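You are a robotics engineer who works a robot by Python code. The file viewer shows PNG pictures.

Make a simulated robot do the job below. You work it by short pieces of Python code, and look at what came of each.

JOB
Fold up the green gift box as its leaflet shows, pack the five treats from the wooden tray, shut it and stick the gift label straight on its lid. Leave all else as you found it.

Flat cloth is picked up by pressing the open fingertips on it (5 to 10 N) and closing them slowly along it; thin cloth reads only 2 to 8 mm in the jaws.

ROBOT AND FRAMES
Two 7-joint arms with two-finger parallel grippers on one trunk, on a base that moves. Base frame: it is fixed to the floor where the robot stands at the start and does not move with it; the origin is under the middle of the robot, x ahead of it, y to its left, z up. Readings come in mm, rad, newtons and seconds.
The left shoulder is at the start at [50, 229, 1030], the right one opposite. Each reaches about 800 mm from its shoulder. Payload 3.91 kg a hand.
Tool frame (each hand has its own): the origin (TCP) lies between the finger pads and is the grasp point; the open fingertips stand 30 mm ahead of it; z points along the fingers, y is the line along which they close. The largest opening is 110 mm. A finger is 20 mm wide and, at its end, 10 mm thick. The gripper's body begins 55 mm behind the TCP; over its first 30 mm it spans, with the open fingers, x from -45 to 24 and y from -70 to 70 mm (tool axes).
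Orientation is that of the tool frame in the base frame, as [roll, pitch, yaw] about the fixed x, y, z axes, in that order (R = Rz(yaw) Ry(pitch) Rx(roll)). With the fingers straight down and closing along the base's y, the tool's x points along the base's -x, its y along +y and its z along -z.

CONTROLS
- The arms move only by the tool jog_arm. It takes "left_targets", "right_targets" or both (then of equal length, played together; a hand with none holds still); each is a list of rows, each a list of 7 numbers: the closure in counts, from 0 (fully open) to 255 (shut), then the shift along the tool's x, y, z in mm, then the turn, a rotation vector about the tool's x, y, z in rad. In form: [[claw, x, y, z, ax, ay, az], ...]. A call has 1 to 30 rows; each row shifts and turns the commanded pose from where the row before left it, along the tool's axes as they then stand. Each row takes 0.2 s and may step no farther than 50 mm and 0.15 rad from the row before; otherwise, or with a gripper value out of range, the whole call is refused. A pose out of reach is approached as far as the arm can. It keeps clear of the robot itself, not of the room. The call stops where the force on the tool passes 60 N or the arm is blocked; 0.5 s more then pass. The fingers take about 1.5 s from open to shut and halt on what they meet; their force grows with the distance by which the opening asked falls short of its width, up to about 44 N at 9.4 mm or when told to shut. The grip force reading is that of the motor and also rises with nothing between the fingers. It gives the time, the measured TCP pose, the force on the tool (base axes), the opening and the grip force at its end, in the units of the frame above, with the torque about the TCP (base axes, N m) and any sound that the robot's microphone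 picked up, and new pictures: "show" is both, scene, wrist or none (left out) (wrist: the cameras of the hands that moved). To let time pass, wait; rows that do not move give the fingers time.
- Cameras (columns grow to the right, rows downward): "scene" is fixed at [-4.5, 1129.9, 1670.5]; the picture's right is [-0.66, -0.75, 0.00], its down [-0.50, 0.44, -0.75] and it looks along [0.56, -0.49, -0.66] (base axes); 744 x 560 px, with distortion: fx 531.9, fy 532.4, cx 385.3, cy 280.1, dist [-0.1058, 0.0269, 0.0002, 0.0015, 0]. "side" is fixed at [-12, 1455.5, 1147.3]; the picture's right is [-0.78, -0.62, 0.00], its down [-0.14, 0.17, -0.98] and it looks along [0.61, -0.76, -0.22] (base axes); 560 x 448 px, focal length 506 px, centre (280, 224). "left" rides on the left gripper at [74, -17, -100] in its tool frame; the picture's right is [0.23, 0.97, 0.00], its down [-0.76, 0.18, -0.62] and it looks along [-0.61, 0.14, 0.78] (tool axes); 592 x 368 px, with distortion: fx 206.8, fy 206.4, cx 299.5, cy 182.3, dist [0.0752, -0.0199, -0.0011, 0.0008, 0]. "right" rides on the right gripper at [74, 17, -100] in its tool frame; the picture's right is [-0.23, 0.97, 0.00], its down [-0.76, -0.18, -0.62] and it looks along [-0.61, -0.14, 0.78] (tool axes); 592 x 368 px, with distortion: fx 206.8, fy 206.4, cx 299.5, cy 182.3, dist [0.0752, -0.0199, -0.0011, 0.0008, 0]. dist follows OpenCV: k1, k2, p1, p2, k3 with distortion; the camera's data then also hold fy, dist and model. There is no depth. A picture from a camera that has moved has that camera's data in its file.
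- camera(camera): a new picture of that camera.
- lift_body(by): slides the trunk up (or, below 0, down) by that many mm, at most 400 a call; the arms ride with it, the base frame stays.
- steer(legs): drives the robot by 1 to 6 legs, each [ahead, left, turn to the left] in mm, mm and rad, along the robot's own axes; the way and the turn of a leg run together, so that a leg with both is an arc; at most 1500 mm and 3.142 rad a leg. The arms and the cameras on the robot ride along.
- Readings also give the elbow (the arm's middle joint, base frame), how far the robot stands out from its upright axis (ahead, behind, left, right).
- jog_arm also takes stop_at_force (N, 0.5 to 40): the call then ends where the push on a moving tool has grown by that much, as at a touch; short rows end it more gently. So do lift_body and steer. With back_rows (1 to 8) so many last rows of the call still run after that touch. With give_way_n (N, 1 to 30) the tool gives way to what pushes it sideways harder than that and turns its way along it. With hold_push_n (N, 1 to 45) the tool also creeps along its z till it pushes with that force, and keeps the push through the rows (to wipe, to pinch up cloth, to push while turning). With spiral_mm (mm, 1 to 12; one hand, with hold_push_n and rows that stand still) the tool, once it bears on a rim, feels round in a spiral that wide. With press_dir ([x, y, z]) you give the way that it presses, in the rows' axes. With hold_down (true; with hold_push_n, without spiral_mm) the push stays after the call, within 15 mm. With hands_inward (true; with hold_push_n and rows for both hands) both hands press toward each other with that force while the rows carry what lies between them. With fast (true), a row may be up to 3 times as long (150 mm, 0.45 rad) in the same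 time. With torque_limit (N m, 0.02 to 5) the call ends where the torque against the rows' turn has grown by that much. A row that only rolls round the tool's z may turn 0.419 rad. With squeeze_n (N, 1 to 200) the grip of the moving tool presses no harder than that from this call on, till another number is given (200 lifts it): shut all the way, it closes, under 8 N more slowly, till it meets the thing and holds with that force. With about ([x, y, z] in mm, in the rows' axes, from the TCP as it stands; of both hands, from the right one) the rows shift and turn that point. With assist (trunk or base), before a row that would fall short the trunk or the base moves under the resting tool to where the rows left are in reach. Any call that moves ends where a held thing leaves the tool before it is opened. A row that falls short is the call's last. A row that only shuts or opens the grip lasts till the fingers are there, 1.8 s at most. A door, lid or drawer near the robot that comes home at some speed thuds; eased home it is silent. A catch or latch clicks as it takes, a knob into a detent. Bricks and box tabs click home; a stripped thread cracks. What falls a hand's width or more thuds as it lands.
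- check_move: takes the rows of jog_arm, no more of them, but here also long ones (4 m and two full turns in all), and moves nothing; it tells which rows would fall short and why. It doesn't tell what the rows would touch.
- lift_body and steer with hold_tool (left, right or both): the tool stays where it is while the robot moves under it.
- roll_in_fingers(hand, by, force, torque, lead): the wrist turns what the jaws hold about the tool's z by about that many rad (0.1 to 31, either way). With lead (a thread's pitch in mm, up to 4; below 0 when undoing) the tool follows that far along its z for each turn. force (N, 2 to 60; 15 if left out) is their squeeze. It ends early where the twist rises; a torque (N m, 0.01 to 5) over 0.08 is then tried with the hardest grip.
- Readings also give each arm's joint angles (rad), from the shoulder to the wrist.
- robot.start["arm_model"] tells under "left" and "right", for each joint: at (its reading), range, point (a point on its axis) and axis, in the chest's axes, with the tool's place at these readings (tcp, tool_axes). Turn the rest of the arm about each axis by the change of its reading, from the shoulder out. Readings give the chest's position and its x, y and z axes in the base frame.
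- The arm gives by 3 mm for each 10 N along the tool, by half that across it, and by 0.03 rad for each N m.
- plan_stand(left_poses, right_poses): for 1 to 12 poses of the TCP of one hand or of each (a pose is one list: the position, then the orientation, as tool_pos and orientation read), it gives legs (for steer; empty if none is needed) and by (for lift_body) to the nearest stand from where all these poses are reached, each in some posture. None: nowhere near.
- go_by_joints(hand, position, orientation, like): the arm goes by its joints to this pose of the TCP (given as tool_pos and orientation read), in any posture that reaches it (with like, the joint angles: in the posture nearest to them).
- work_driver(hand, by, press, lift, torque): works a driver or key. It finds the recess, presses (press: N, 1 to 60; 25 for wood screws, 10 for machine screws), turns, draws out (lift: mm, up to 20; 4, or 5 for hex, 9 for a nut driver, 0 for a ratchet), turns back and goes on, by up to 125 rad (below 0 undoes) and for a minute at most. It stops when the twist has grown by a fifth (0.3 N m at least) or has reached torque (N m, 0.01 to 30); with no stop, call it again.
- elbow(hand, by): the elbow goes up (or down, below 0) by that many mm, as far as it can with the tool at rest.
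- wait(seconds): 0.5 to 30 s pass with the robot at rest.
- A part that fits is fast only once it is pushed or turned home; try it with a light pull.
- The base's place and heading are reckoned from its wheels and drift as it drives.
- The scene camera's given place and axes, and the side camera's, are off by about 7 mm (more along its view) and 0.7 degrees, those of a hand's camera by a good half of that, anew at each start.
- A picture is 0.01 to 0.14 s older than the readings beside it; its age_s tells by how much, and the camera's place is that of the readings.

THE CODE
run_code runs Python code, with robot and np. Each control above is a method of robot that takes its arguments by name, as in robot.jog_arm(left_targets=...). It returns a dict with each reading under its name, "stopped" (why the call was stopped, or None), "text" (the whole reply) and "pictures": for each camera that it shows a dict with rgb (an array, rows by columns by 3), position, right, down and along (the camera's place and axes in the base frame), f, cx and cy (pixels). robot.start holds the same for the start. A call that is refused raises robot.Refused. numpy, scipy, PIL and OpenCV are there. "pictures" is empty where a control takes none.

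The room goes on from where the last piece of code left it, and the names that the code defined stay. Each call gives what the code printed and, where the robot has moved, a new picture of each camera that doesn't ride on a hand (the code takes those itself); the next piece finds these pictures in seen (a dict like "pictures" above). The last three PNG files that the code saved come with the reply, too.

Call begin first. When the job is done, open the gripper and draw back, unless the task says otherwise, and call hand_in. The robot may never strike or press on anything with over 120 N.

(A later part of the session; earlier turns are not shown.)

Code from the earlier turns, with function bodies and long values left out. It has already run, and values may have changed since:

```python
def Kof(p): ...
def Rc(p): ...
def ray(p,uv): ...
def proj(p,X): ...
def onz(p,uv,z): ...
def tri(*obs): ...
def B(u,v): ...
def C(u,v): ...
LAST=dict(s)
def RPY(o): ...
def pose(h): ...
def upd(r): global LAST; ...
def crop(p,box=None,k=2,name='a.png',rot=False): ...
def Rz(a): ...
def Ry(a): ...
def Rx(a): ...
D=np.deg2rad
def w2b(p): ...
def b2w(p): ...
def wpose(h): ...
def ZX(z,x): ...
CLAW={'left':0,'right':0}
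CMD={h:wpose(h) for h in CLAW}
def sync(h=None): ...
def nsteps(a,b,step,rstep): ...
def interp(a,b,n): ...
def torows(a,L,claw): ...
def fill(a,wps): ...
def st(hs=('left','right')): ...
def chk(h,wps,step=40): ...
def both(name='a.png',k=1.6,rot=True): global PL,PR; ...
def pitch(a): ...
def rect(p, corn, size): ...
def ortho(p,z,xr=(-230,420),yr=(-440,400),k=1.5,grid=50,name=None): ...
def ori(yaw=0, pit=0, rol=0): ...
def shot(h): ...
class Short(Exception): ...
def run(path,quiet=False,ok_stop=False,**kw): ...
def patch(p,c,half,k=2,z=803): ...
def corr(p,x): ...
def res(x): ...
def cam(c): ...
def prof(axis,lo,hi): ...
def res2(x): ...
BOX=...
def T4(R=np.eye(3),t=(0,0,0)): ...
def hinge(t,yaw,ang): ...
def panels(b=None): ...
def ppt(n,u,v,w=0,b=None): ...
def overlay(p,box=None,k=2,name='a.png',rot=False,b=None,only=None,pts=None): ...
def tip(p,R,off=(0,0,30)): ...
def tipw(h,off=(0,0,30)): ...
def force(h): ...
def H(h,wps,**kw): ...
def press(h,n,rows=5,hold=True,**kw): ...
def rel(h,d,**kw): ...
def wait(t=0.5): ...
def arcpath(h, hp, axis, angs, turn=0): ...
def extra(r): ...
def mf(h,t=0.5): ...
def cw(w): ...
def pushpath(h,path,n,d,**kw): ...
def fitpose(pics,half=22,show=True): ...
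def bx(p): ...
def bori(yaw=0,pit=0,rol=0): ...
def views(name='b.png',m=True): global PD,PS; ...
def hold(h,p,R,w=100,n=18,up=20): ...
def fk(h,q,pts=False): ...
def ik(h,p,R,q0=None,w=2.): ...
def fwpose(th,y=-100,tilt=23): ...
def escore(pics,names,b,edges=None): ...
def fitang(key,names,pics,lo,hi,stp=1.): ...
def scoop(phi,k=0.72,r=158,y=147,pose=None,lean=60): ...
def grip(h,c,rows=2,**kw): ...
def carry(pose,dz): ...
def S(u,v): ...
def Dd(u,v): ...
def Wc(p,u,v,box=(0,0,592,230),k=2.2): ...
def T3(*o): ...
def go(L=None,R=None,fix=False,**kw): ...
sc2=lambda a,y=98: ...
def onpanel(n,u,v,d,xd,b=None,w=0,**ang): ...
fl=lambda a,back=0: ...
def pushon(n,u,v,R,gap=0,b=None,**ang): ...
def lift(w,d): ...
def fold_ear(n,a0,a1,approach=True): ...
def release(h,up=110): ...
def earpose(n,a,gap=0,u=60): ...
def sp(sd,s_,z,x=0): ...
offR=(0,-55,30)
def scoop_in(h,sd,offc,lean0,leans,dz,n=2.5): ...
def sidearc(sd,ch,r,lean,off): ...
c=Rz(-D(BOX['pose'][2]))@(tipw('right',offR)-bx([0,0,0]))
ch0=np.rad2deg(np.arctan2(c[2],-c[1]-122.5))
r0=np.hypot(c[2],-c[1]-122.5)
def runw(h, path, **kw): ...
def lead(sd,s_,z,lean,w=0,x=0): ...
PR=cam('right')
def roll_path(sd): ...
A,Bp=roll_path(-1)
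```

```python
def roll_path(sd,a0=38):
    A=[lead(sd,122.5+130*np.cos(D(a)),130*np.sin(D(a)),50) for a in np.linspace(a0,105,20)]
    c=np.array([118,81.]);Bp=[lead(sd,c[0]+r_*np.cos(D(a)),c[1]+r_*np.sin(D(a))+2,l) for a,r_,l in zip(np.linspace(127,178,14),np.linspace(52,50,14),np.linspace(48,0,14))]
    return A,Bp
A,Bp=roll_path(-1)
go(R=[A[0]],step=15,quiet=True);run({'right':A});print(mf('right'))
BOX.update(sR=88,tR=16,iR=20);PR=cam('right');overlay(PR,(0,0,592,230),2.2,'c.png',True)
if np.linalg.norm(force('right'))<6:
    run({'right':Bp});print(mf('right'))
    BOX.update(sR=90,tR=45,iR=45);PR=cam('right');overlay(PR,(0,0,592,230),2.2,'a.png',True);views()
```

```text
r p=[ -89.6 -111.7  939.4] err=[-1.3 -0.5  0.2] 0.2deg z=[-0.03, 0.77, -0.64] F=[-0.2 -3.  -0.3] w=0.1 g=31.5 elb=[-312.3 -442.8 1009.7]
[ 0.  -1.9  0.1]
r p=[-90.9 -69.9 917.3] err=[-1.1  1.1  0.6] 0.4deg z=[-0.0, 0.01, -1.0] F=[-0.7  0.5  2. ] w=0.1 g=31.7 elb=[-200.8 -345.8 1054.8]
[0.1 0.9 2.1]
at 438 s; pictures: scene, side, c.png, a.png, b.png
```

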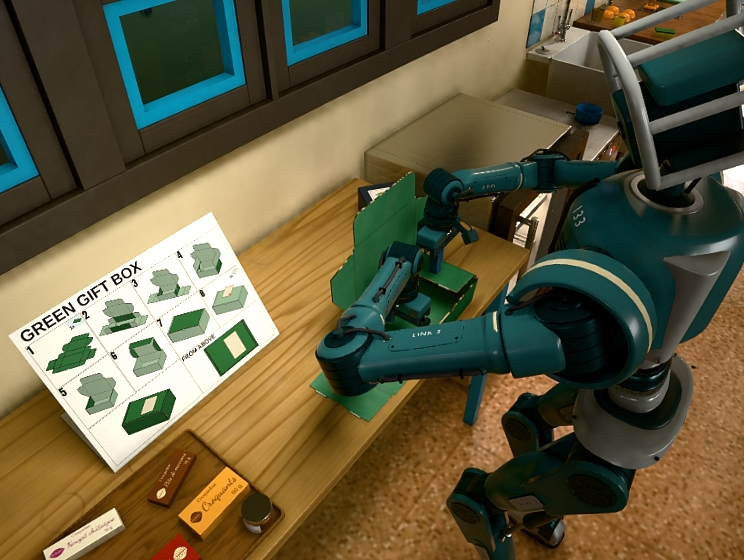

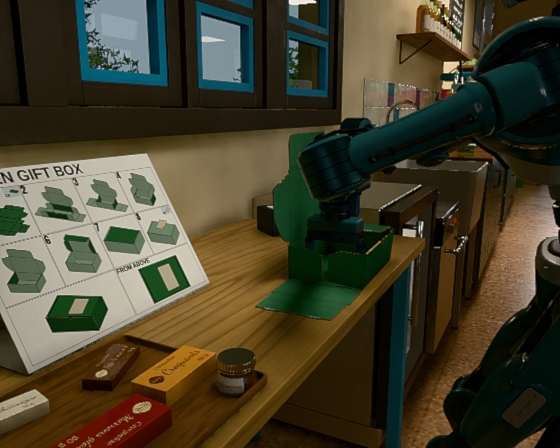

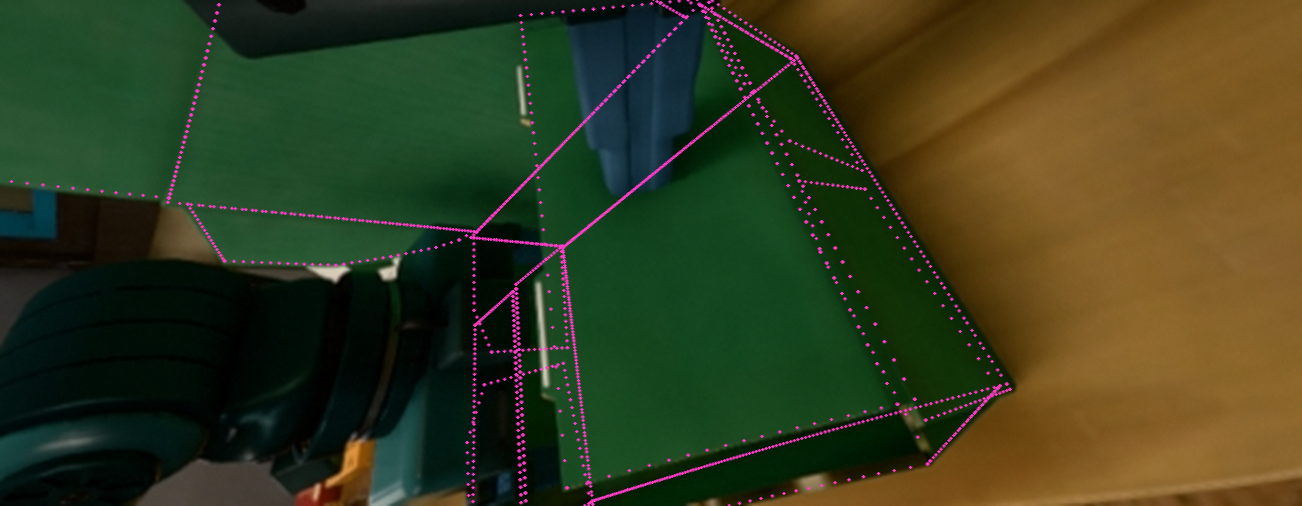

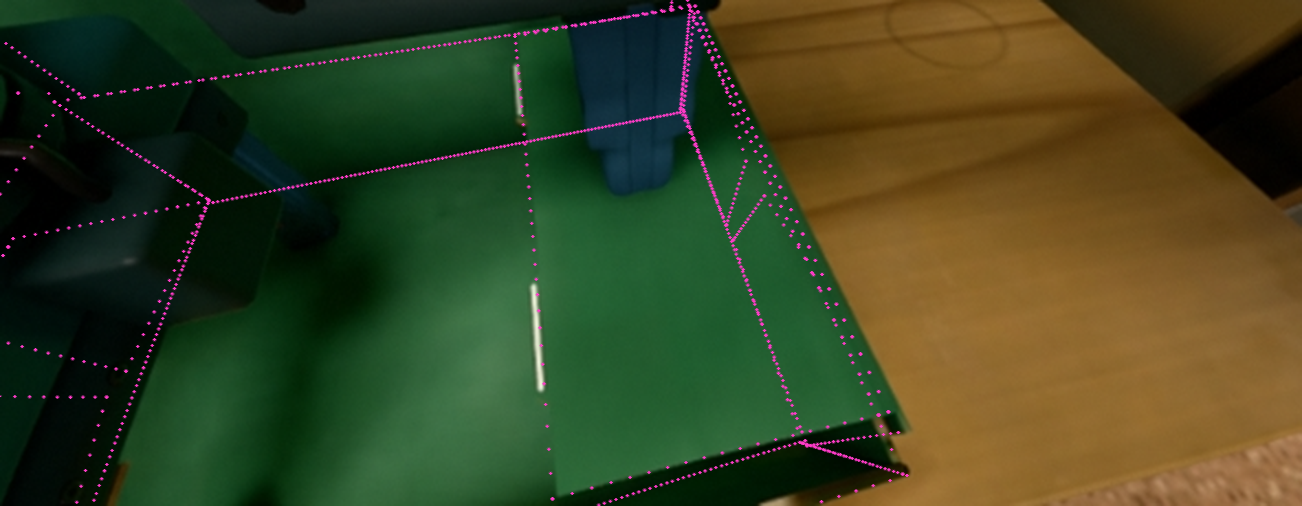

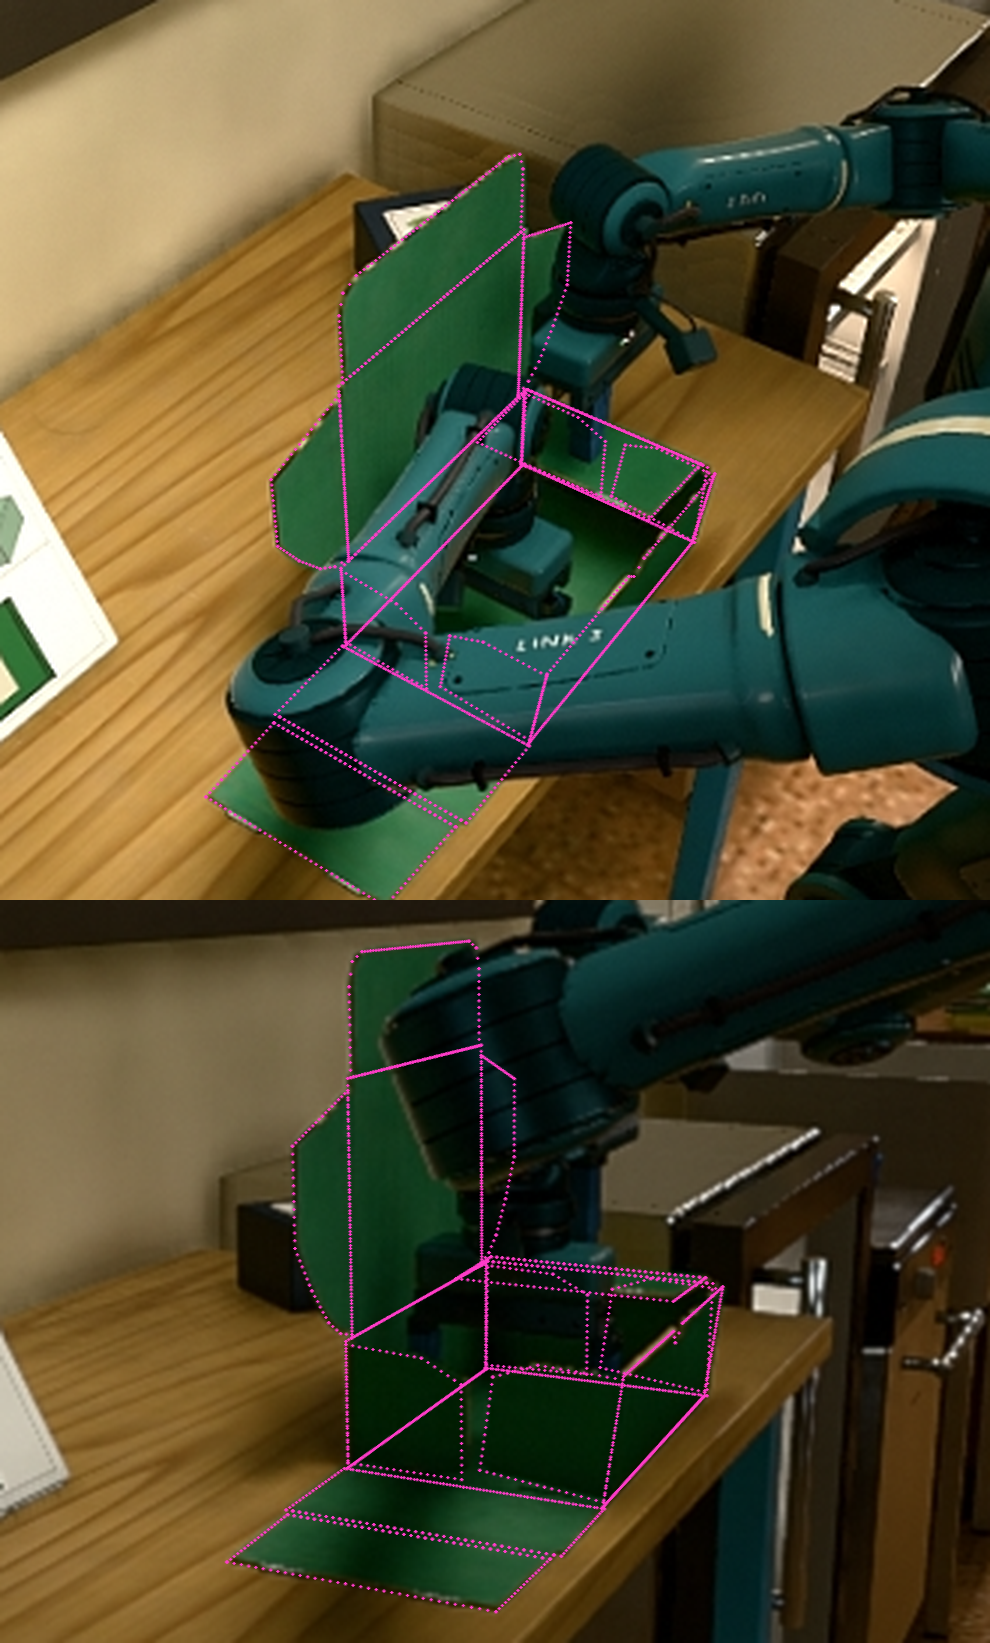

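```python
def straddle(h,sd):
    runw(h,[(lead(sd,68,90,0,0),0)]+[(lead(sd,68,90,0,w),w) for w in np.linspace(6,60,10)]+[(lead(sd,68,90,0,60),60)]*2)
    runw(h,[(lead(sd,68,z,0,60),60) for z in np.linspace(86,66,6)]);print(mf(h))
    runw(h,[(lead(sd,s_,z,0,pad-s_-10),pad-s_-10) for s_,z,pad in zip(np.linspace(69,76,8),np.linspace(62,42,8),np.linspace(135,127,8))]);print(mf(h))
straddle('right',-1)
BOX.update(sR=90,tR=70,iR=70);PR=cam('right');overlay(PR,(0,0,592,230),2.2,'a.png',True);views()
```

```text
r p=[ -87.9 -101.2  923.1] err=[ 0.9 -0.2  1.1] 0.4deg z=[-0.0, 0.01, -1.0] F=[1.7 0.9 1.3] w=59.6 g=0.2 elb=[-210.5 -369.6 1064.9]
r p=[ -89.4 -101.1  898.5] err=[-0.6 -0.1  0.5] 0.5deg z=[-0.0, 0.01, -1.0] F=[-1.1  0.1  2.6] w=59.6 g=0.4 elb=[-210.4 -371.  1057. ]
[-0.6  0.1  2.6]
r p=[-89.8 -98.5 874.7] err=[-1.   1.   0.7] 0.6deg z=[-0.0, 0.01, -1.0] F=[-0.9  0.3  2.4] w=41.5 g=1.8 elb=[-219.5 -372.6 1045.1]
[-0.4  0.5  3. ]
at 445 s; pictures: scene, side, a.png, b.png
```

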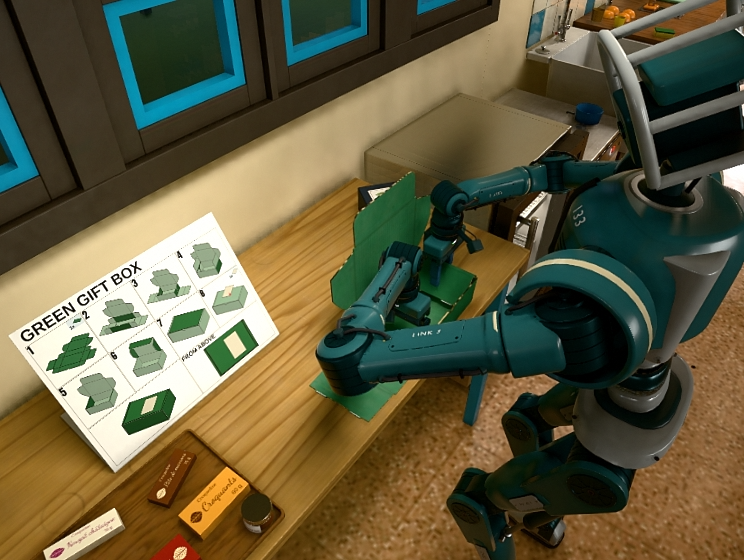

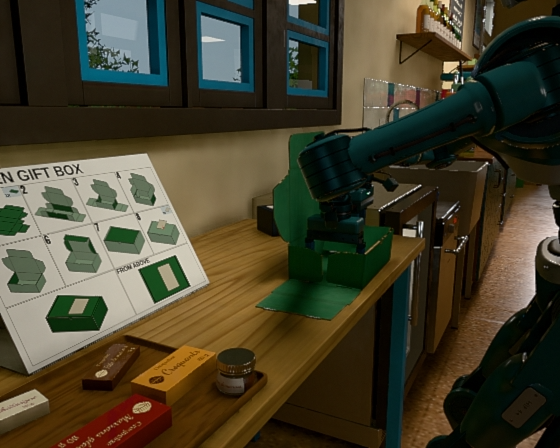

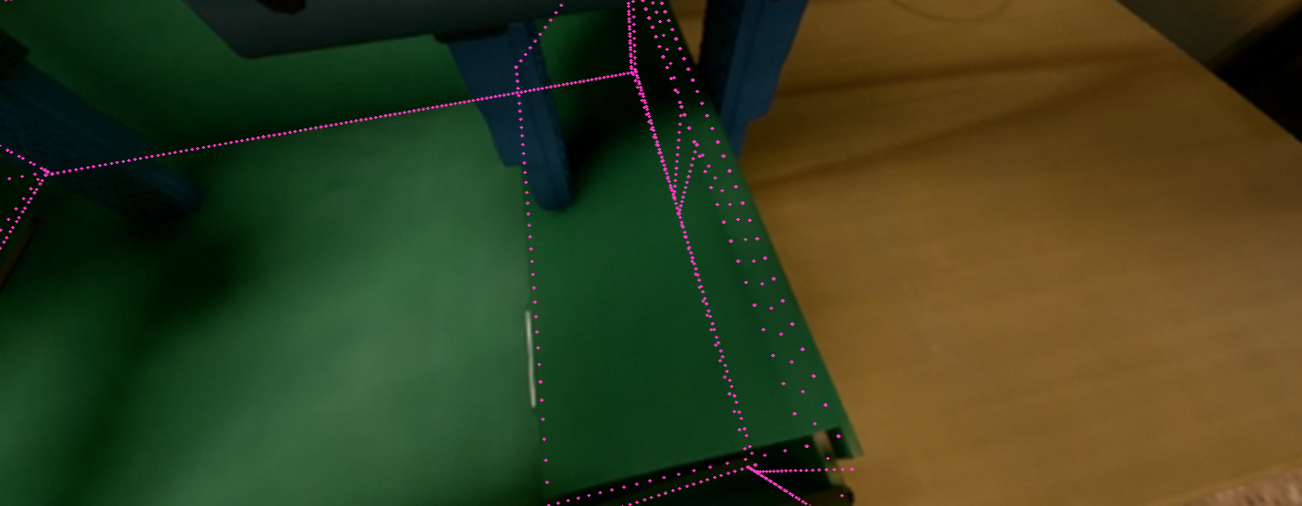

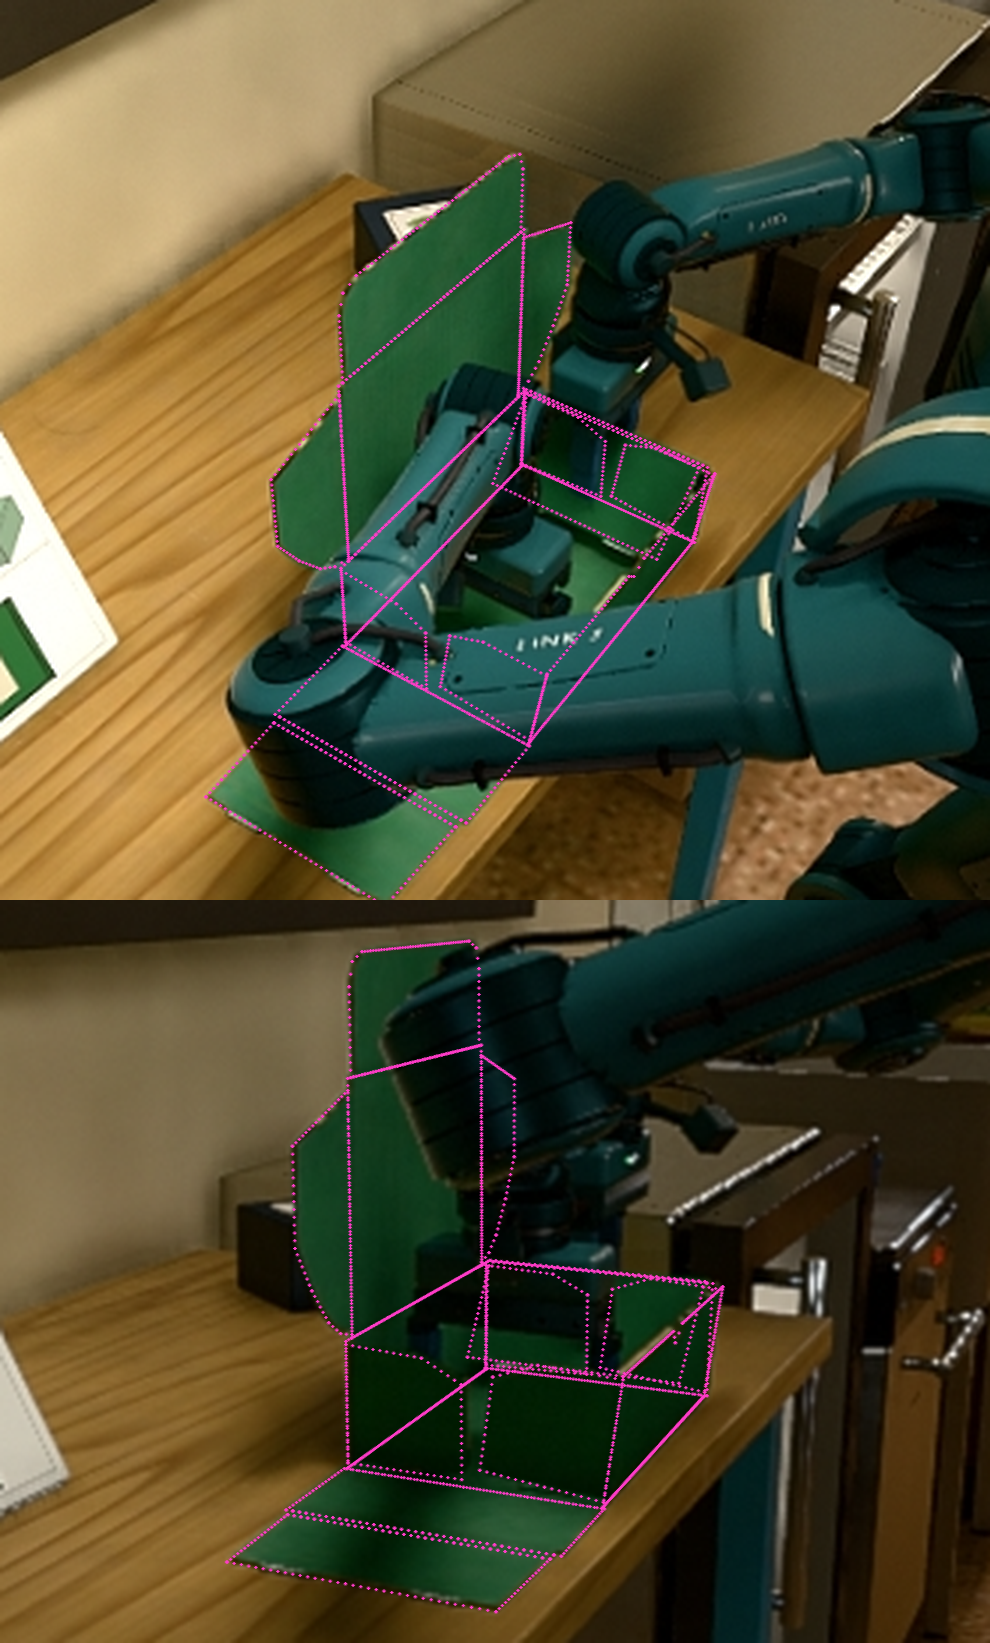

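```python
def clamp(h,sd,seq,w0=41,z0=42,pad=126.5):
    for w1,z1 in seq:
        runw(h,[(lead(sd,pad-w-10,z,0,w),w) for w,z in zip(np.linspace(w0,w1,6)[1:],np.linspace(z0,z1,6)[1:])]+[(lead(sd,pad-w1-10,z1,0,w1),w1)]*2);w0,z0=w1,z1
        if np.linalg.norm(force(h))>25: break
clamp('right',-1,[(30,30),(22,24),(16,22)])
BOX.update(sR=90,tR=88,iR=88);PR=cam('right');overlay(PR,(0,0,592,230),2.2,'a.png',True,only=[]);
```

```text
r p=[ -88.2 -104.   862.6] err=[0.4 0.5 0.6] 0.2deg z=[-0.0, 0.0, -1.0] F=[ 0.3 -1.6  5.7] w=30.7 g=2.4 elb=[-219.8 -375.4 1041.7]
r p=[ -89.4 -106.9  861.8] err=[-0.9  1.6  5.8] 0.5deg z=[-0.0, 0.01, -1.0] F=[-1.2 -0.9 13.9] w=24.7 g=10.1 elb=[-223.5 -376.5 1046.7]
r p=[ -88.5 -108.1  861.4] err=[-0.1  3.4  7.4] 1.4deg z=[-0.0, 0.02, -1.0] F=[-2.7  0.3 17.1] w=21.9 g=24.3 elb=[-225.2 -379.2 1045. ]
at 450 s; pictures: scene, side, a.png
```

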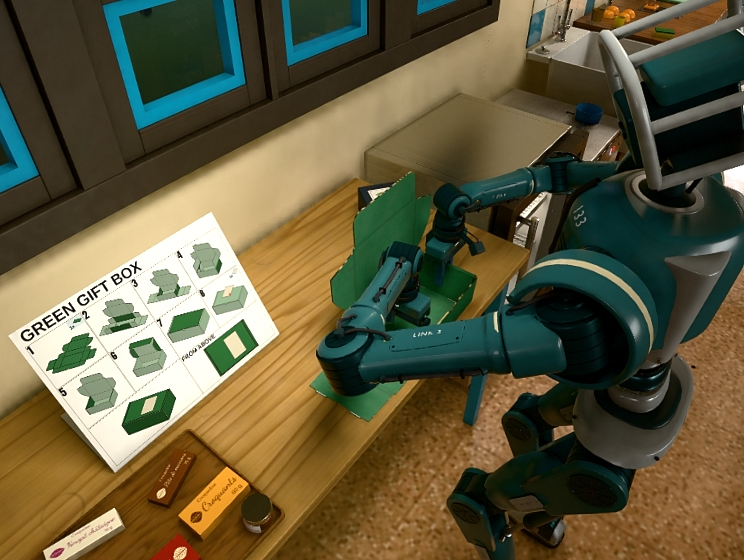

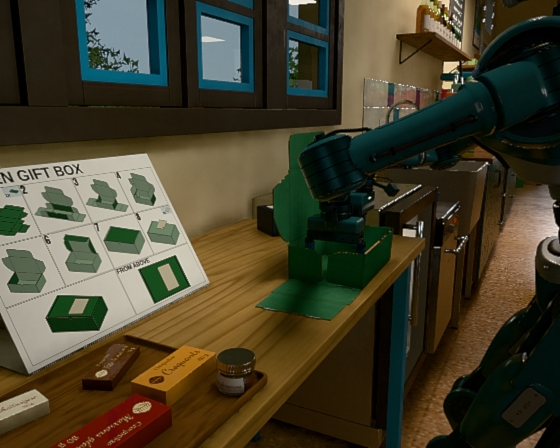

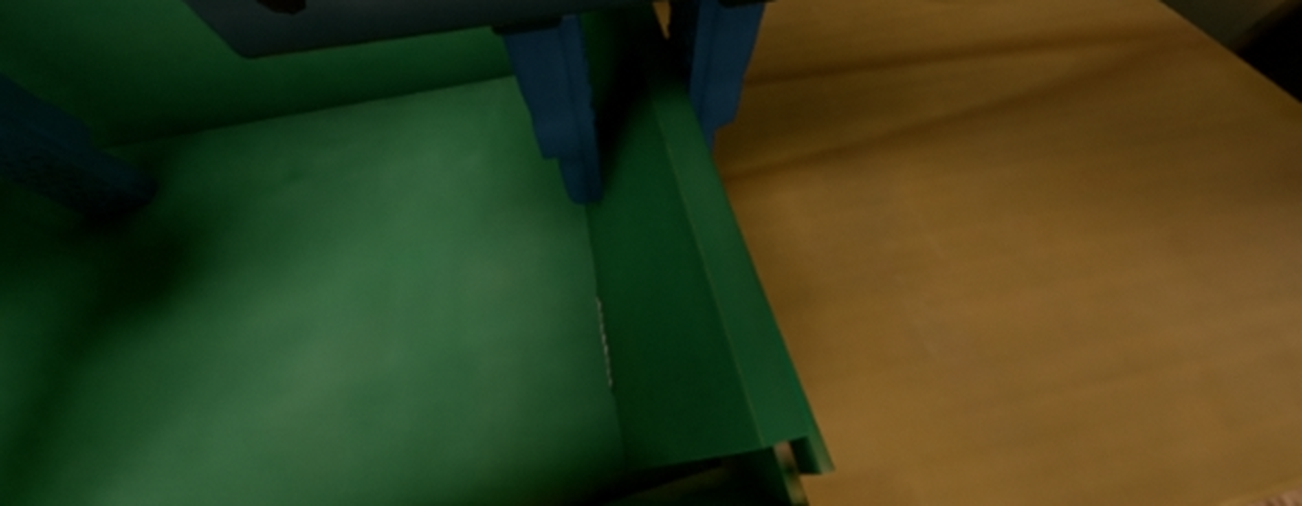

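```python
runw('right',[(lead(-1,126.5-26,z,0,16),16) for z in np.linspace(24,31,6)]+[(lead(-1,126.5-26,31,0,16),16)]*2)
clamp('right',-1,[(12,32)],16,31)
PR=cam('right');overlay(PR,(0,0,592,230),2.2,'a.png',True,only=[]);
```

```text
r p=[ -88.4 -108.2  861.4] err=[-0.1  3.3 -1.6] 1.4deg z=[-0.0, 0.02, -1.0] F=[-1.2  3.  -1.9] w=21.8 g=23.4 elb=[-224.4 -383.3 1044.2]
r p=[ -89.4 -111.2  861.5] err=[-1.1  2.3 -2.5] 1.3deg z=[-0.0, 0.02, -1.0] F=[ 1.2  5.  -2.5] w=18.5 g=25.0 elb=[-224.9 -381.1 1044.2]
at 454 s; pictures: scene, side, a.png
```

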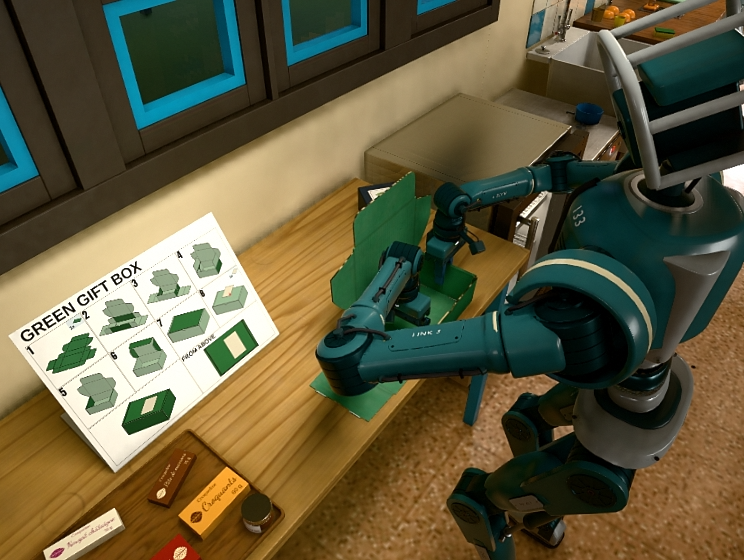

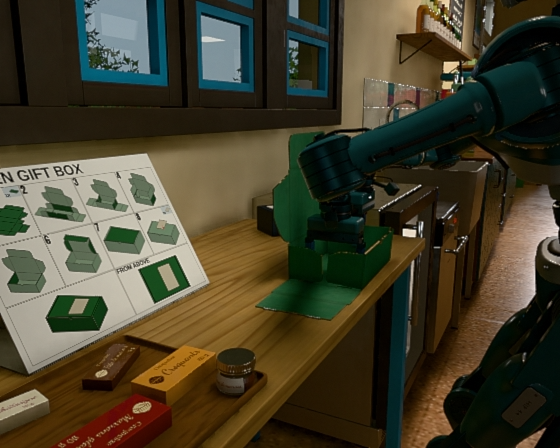

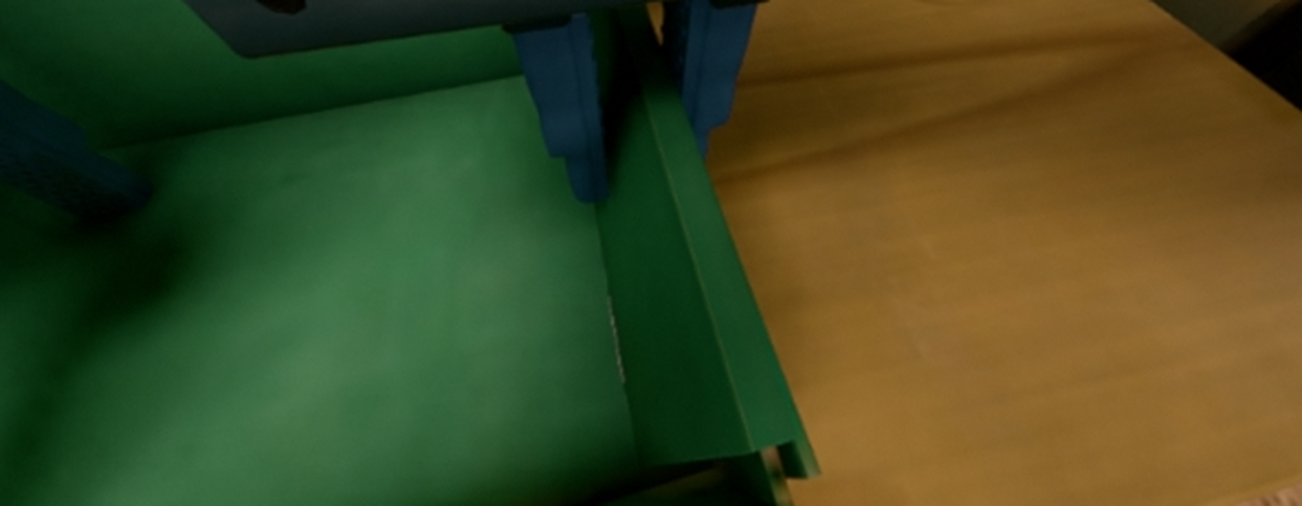

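```python
runw('right',[(lead(-1,126.5-23,31,0,13),w) for w in (11,10,9,8,8,8)])
runw('right',[(lead(-1,126.5-22.5,31,0,13),w) for w in (6,5,4,4,4,4)])
PR=cam('right');overlay(PR,(0,0,592,230),2.2,'a.png',True,only=[]);
```

```text
r p=[ -89.3 -111.6  861.6] err=[-1.   1.4 -1.4] 1.3deg z=[-0.0, 0.02, -1.0] F=[-0.7  2.7 -0.1] w=17.8 g=30.4 elb=[-224.9 -381.1 1044.2]
r p=[ -88.7 -112.1  863.6] err=[-0.4  1.4  0.6] 1.0deg z=[-0.0, 0.02, -1.0] F=[-1.1  0.7  2.7] w=12.7 g=34.7 elb=[-224.3 -382.  1047.3]
at 457 s; pictures: scene, side, a.png
```

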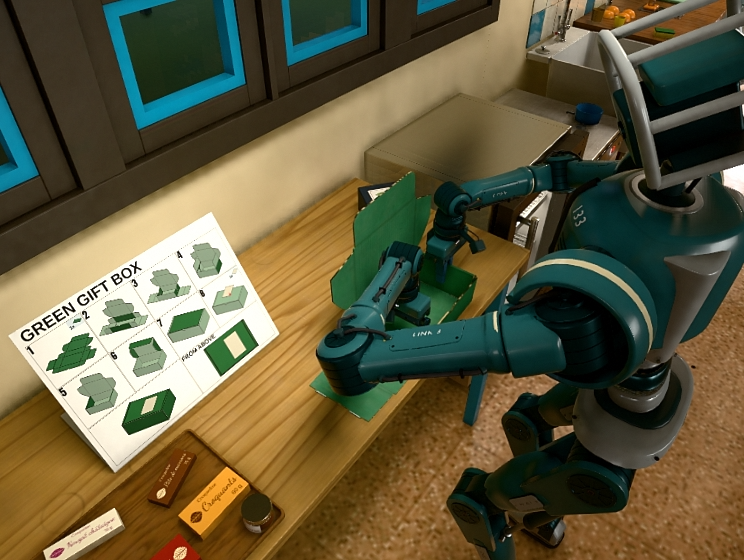

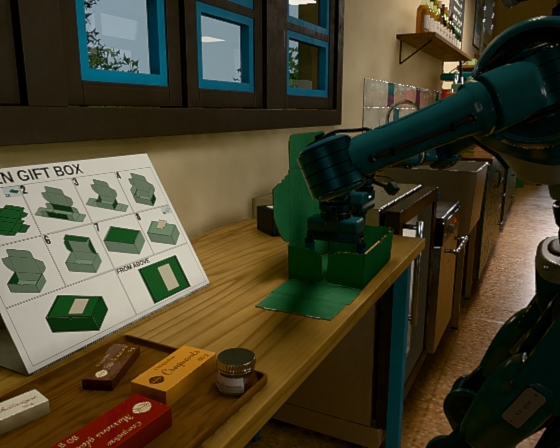

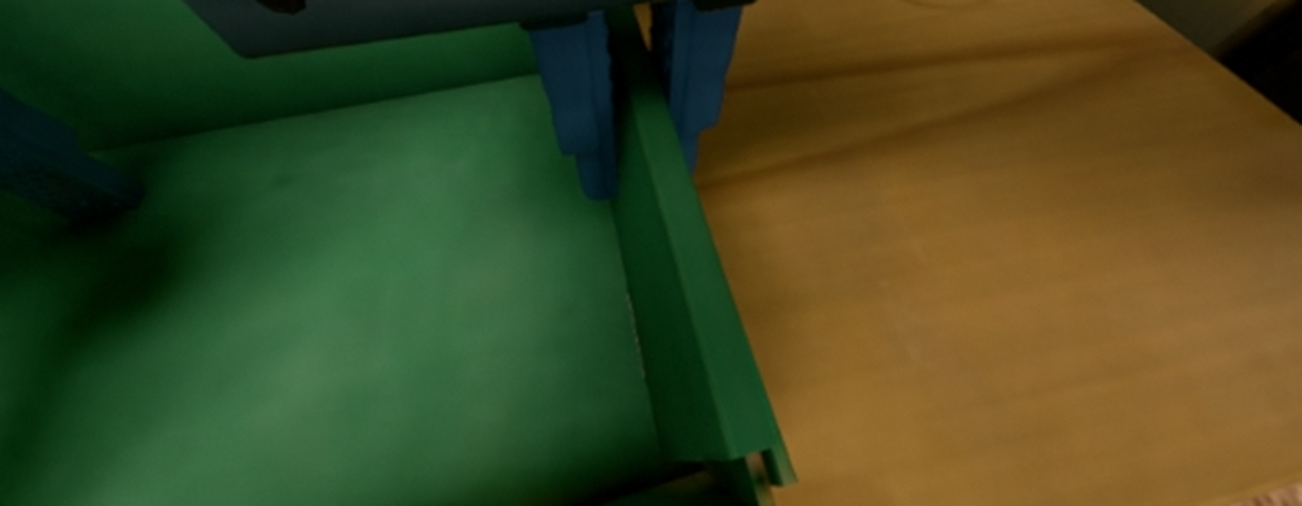

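```python
r=grip('right',255,4);print(r['text'])
PR=cam('right');crop(PR,(230,10,350,160),7,'a.png',True)
PL=cam('left');crop(PL,(100,0,500,230),3,'c.png',True)
```

```text
r p=[ -88.7 -112.1  863.6] err=[-0.4  1.4  0.6] 1.0deg z=[-0.0, 0.02, -1.0] F=[-0.9 -0.   1.5] w=12.4 g=33.6 elb=[-224.3 -382.  1047.3]
t: 457.6
left_tool_pos: [553.4, 582.5, 832.0]
left_orientation: [-3.141, 0.0, 1.805]
left_contact_force: [-4.7, 2.7, 25.8]
left_mean force: [-3.68, 3.3, 25.87]
left_still pressing with: 25
left_torque: [0.1, 0.29, -0.03]
left_width: 96.3
left_grasp_force: 0.0
left_joint angles: [1.129, 0.513, -1.566, 1.761, 1.154, -1.44, -0.244]
left_elbow: [403.7, 837.2, 1070.2]
right_tool_pos: [600.6, 400.9, 863.6]
right_orientation: [3.125, -0.001, -2.911]
right_contact_force: [-0.9, -0.2, 1.5]
right_mean force: [-1.87, -0.05, 2.85]
right_torque: [0.48, 0.09, 0.02]
right_width: 12.4
right_grasp_force: 33.6
right_joint angles: [1.005, 0.546, -1.304, 1.784, -2.035, 1.609, -2.03]
right_elbow: [519.3, 110.0, 1047.3]
right joints allow a turn about the tool's z of: [5.236, -1.047]
trunk travel left (down, up): [-408.0, 95.0]
robot x, y, heading: [170.7, 425.8, 0.183]
stands out: [469.0, 295.0, 420.0, 438.0]
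chest position: [169.2, 424.0, 1188.9]
chest axes: [[0.9835, 0.1809, 0.0023], [-0.1809, 0.9835, 0.0001], [-0.0023, -0.0005, 1.0]]
at 458 s; pictures: scene, side, a.png, c.png
```

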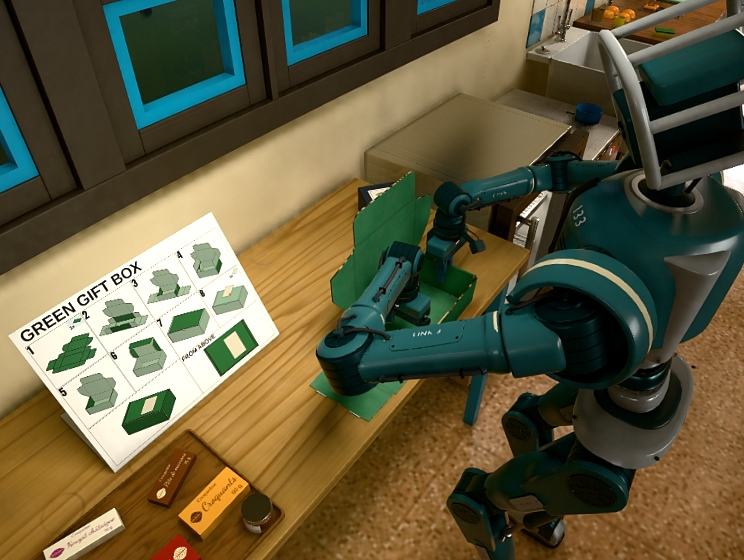

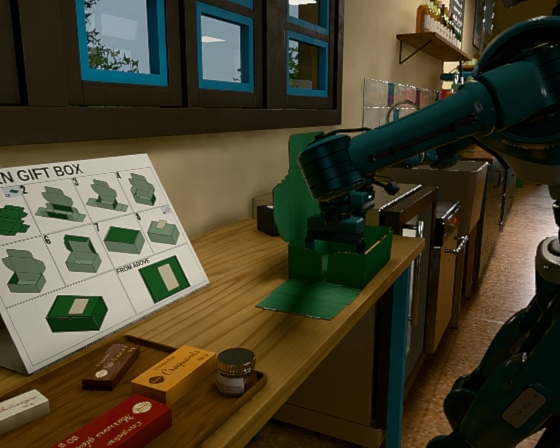

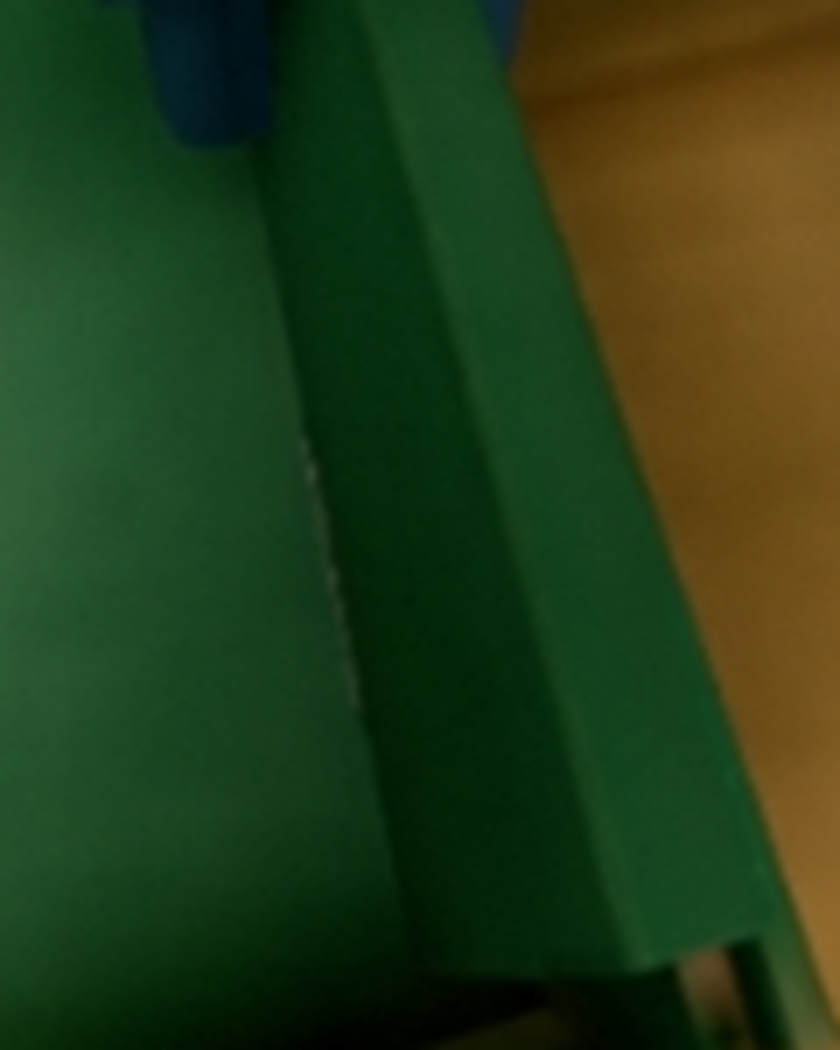

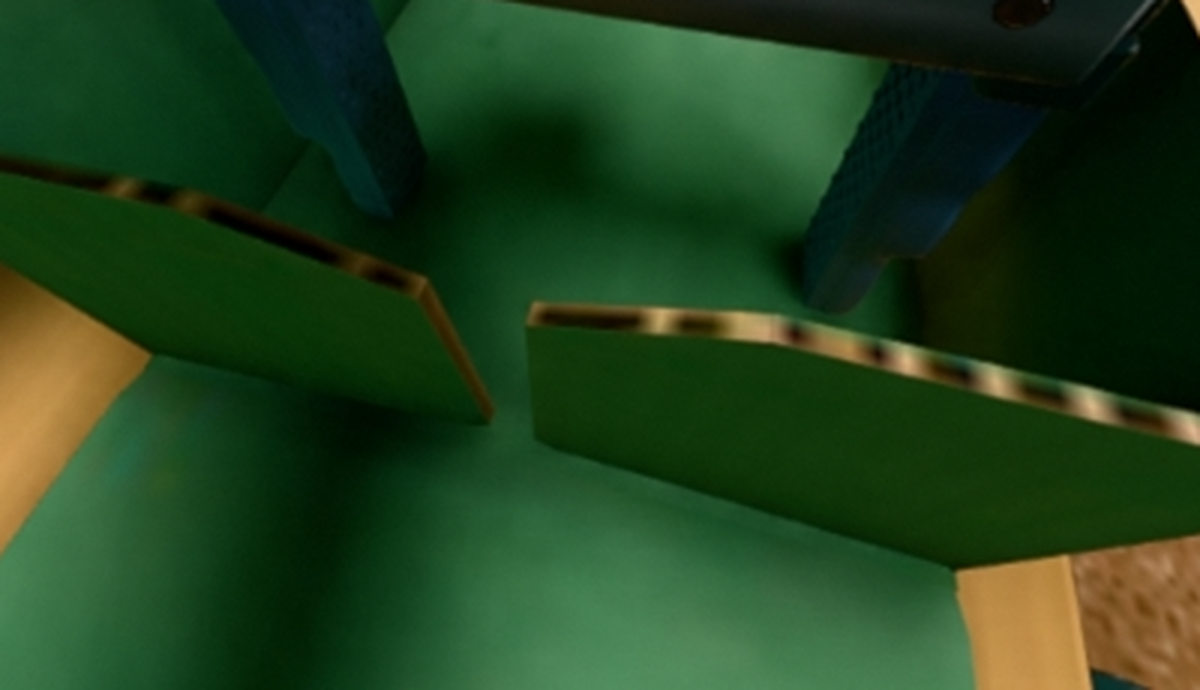

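```python
runw('right',[(lead(-1,106-w/2+3,31,0,w),w) for w in (16,20,24,28,28,28)])
PR=cam('right');overlay(PR,(0,0,592,230),2.2,'a.png',True,only=[]);crop(PR,(230,10,350,160),7,'c.png',True)
```

```text
r p=[ -89.5 -110.1  862.4] err=[-1.2  1.9 -0.6] 0.3deg z=[0.0, 0.01, -1.0] F=[0.4 0.  0.1] w=28.4 g=0.0 elb=[-224.6 -378.8 1043.8]
at 459 s; pictures: scene, side, a.png, c.png
```

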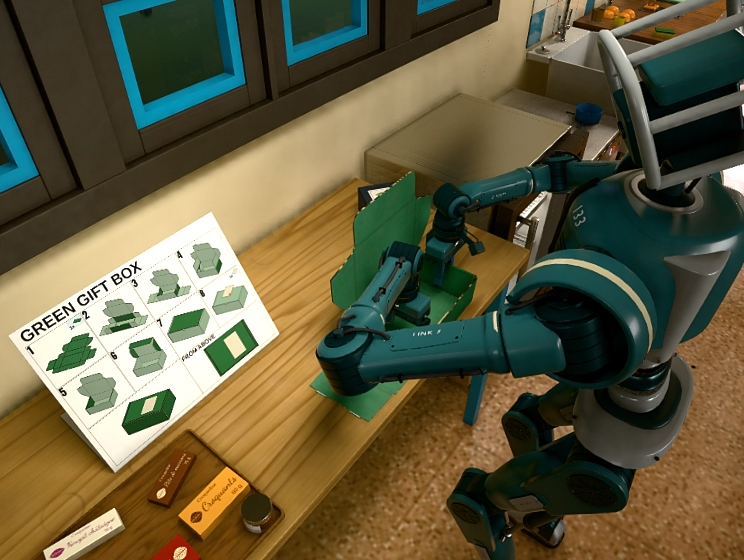

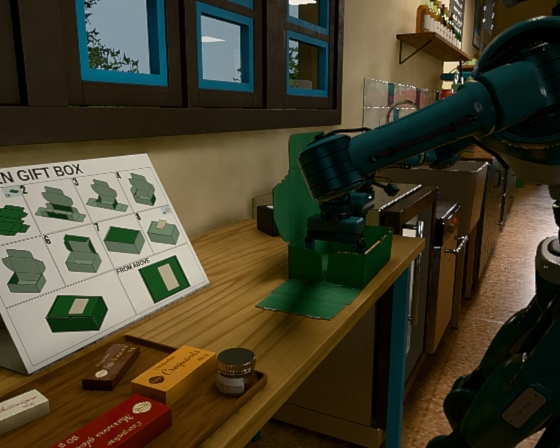

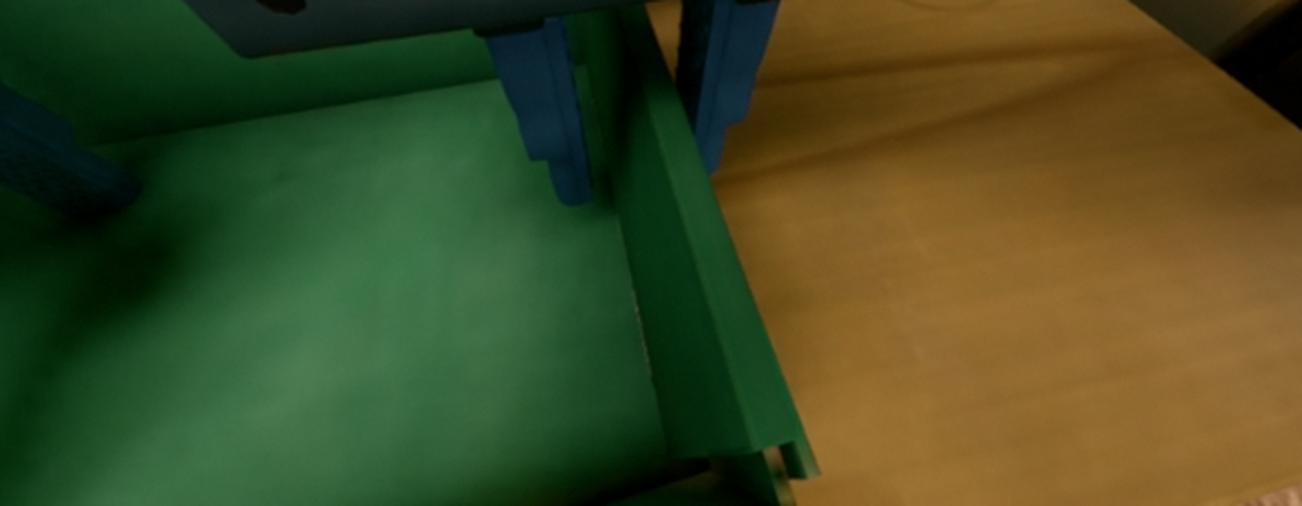

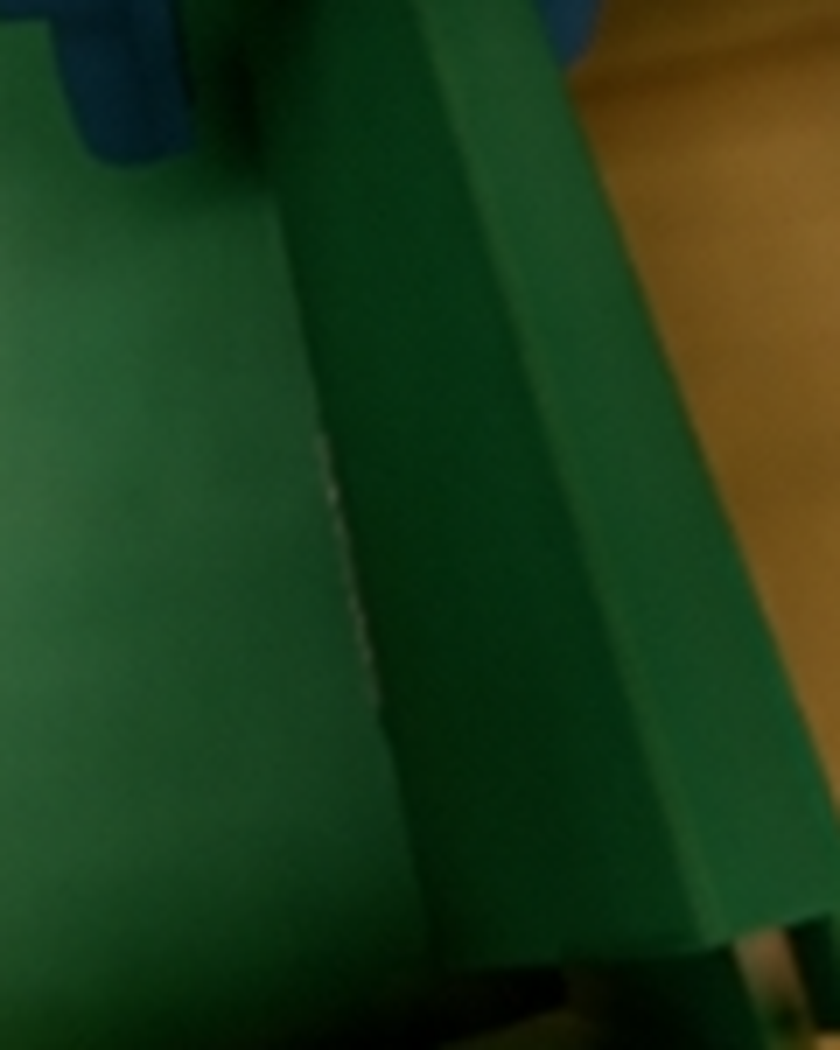

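```python
def inpad(sd,s_,z,lean,w,x=0): return tip(sp(sd,s_,z,x),bori(0,0,-sd*lean),(0,-sd*w/2,30))
def bxi(p): return Rz(-D(BOX['pose'][2]))@(np.array(p)-bx([0,0,0]))
def padpos(h,sd): return bxi(tipw(h,(0,-sd*LAST[h+'_width']/2,30)))
runw('right',[(inpad(-1,106,z,l,32),32) for z,l in zip(np.linspace(30,8,8),np.linspace(0,-6,8))]+[(inpad(-1,106,8,-6,32),32)]*2)
go(R=[inpad(-1,120,8,-6,32)],step=1,stop_at_force=4);print(padpos('right',-1))
for k in range(4):
    rel('right',Rz(D(BOX['pose'][2]))@[0,-1.2,0],step=.6,quiet=True);print(padpos('right',-1),mf('right'),force('left'),tipw('left'))
    if abs(force('right')[1])>15: break
```

```text
r p=[ -89.1 -110.5  840.3] err=[-0.7  1.2 -1.2] 0.4deg z=[0.01, -0.1, -1.0] F=[-0.3  0.4 -0.6] w=32.1 g=0.3 elb=[-219.9 -363.4 1040.1]
  >> stopped in row 10 (right hand): touch
r p=[ -89.4 -116.5  842.1] err=[0. 0. 0.] 0.0deg z=[0.0, -0.1, -1.0] F=[0.2 2.  0.8] w=32.5 g=0.7 elb=[-216.4 -367.9 1040.6]
[  -1.3 -110.2    8.6]
[  -1.3 -110.4    8.6] [-0.2  3.  -0.5] [-4.6  3.4 26.8] [-100.1   75.1  802. ]
[  -1.3 -110.3    8.7] [ 1.5  5.3 -1. ] [-3.8  3.2 25.8] [-100.1   75.   802. ]
[  -0.1 -110.9    8. ] [2.6 6.4 0.4] [-4.   3.6 26.8] [-100.1   74.9  802. ]
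[  -0.5 -111.7    7.6] [ 2.1  7.5 -1.2] [-3.5  1.3 25.1] [-100.6   73.   803.2]
at 468 s; pictures: scene, side
```

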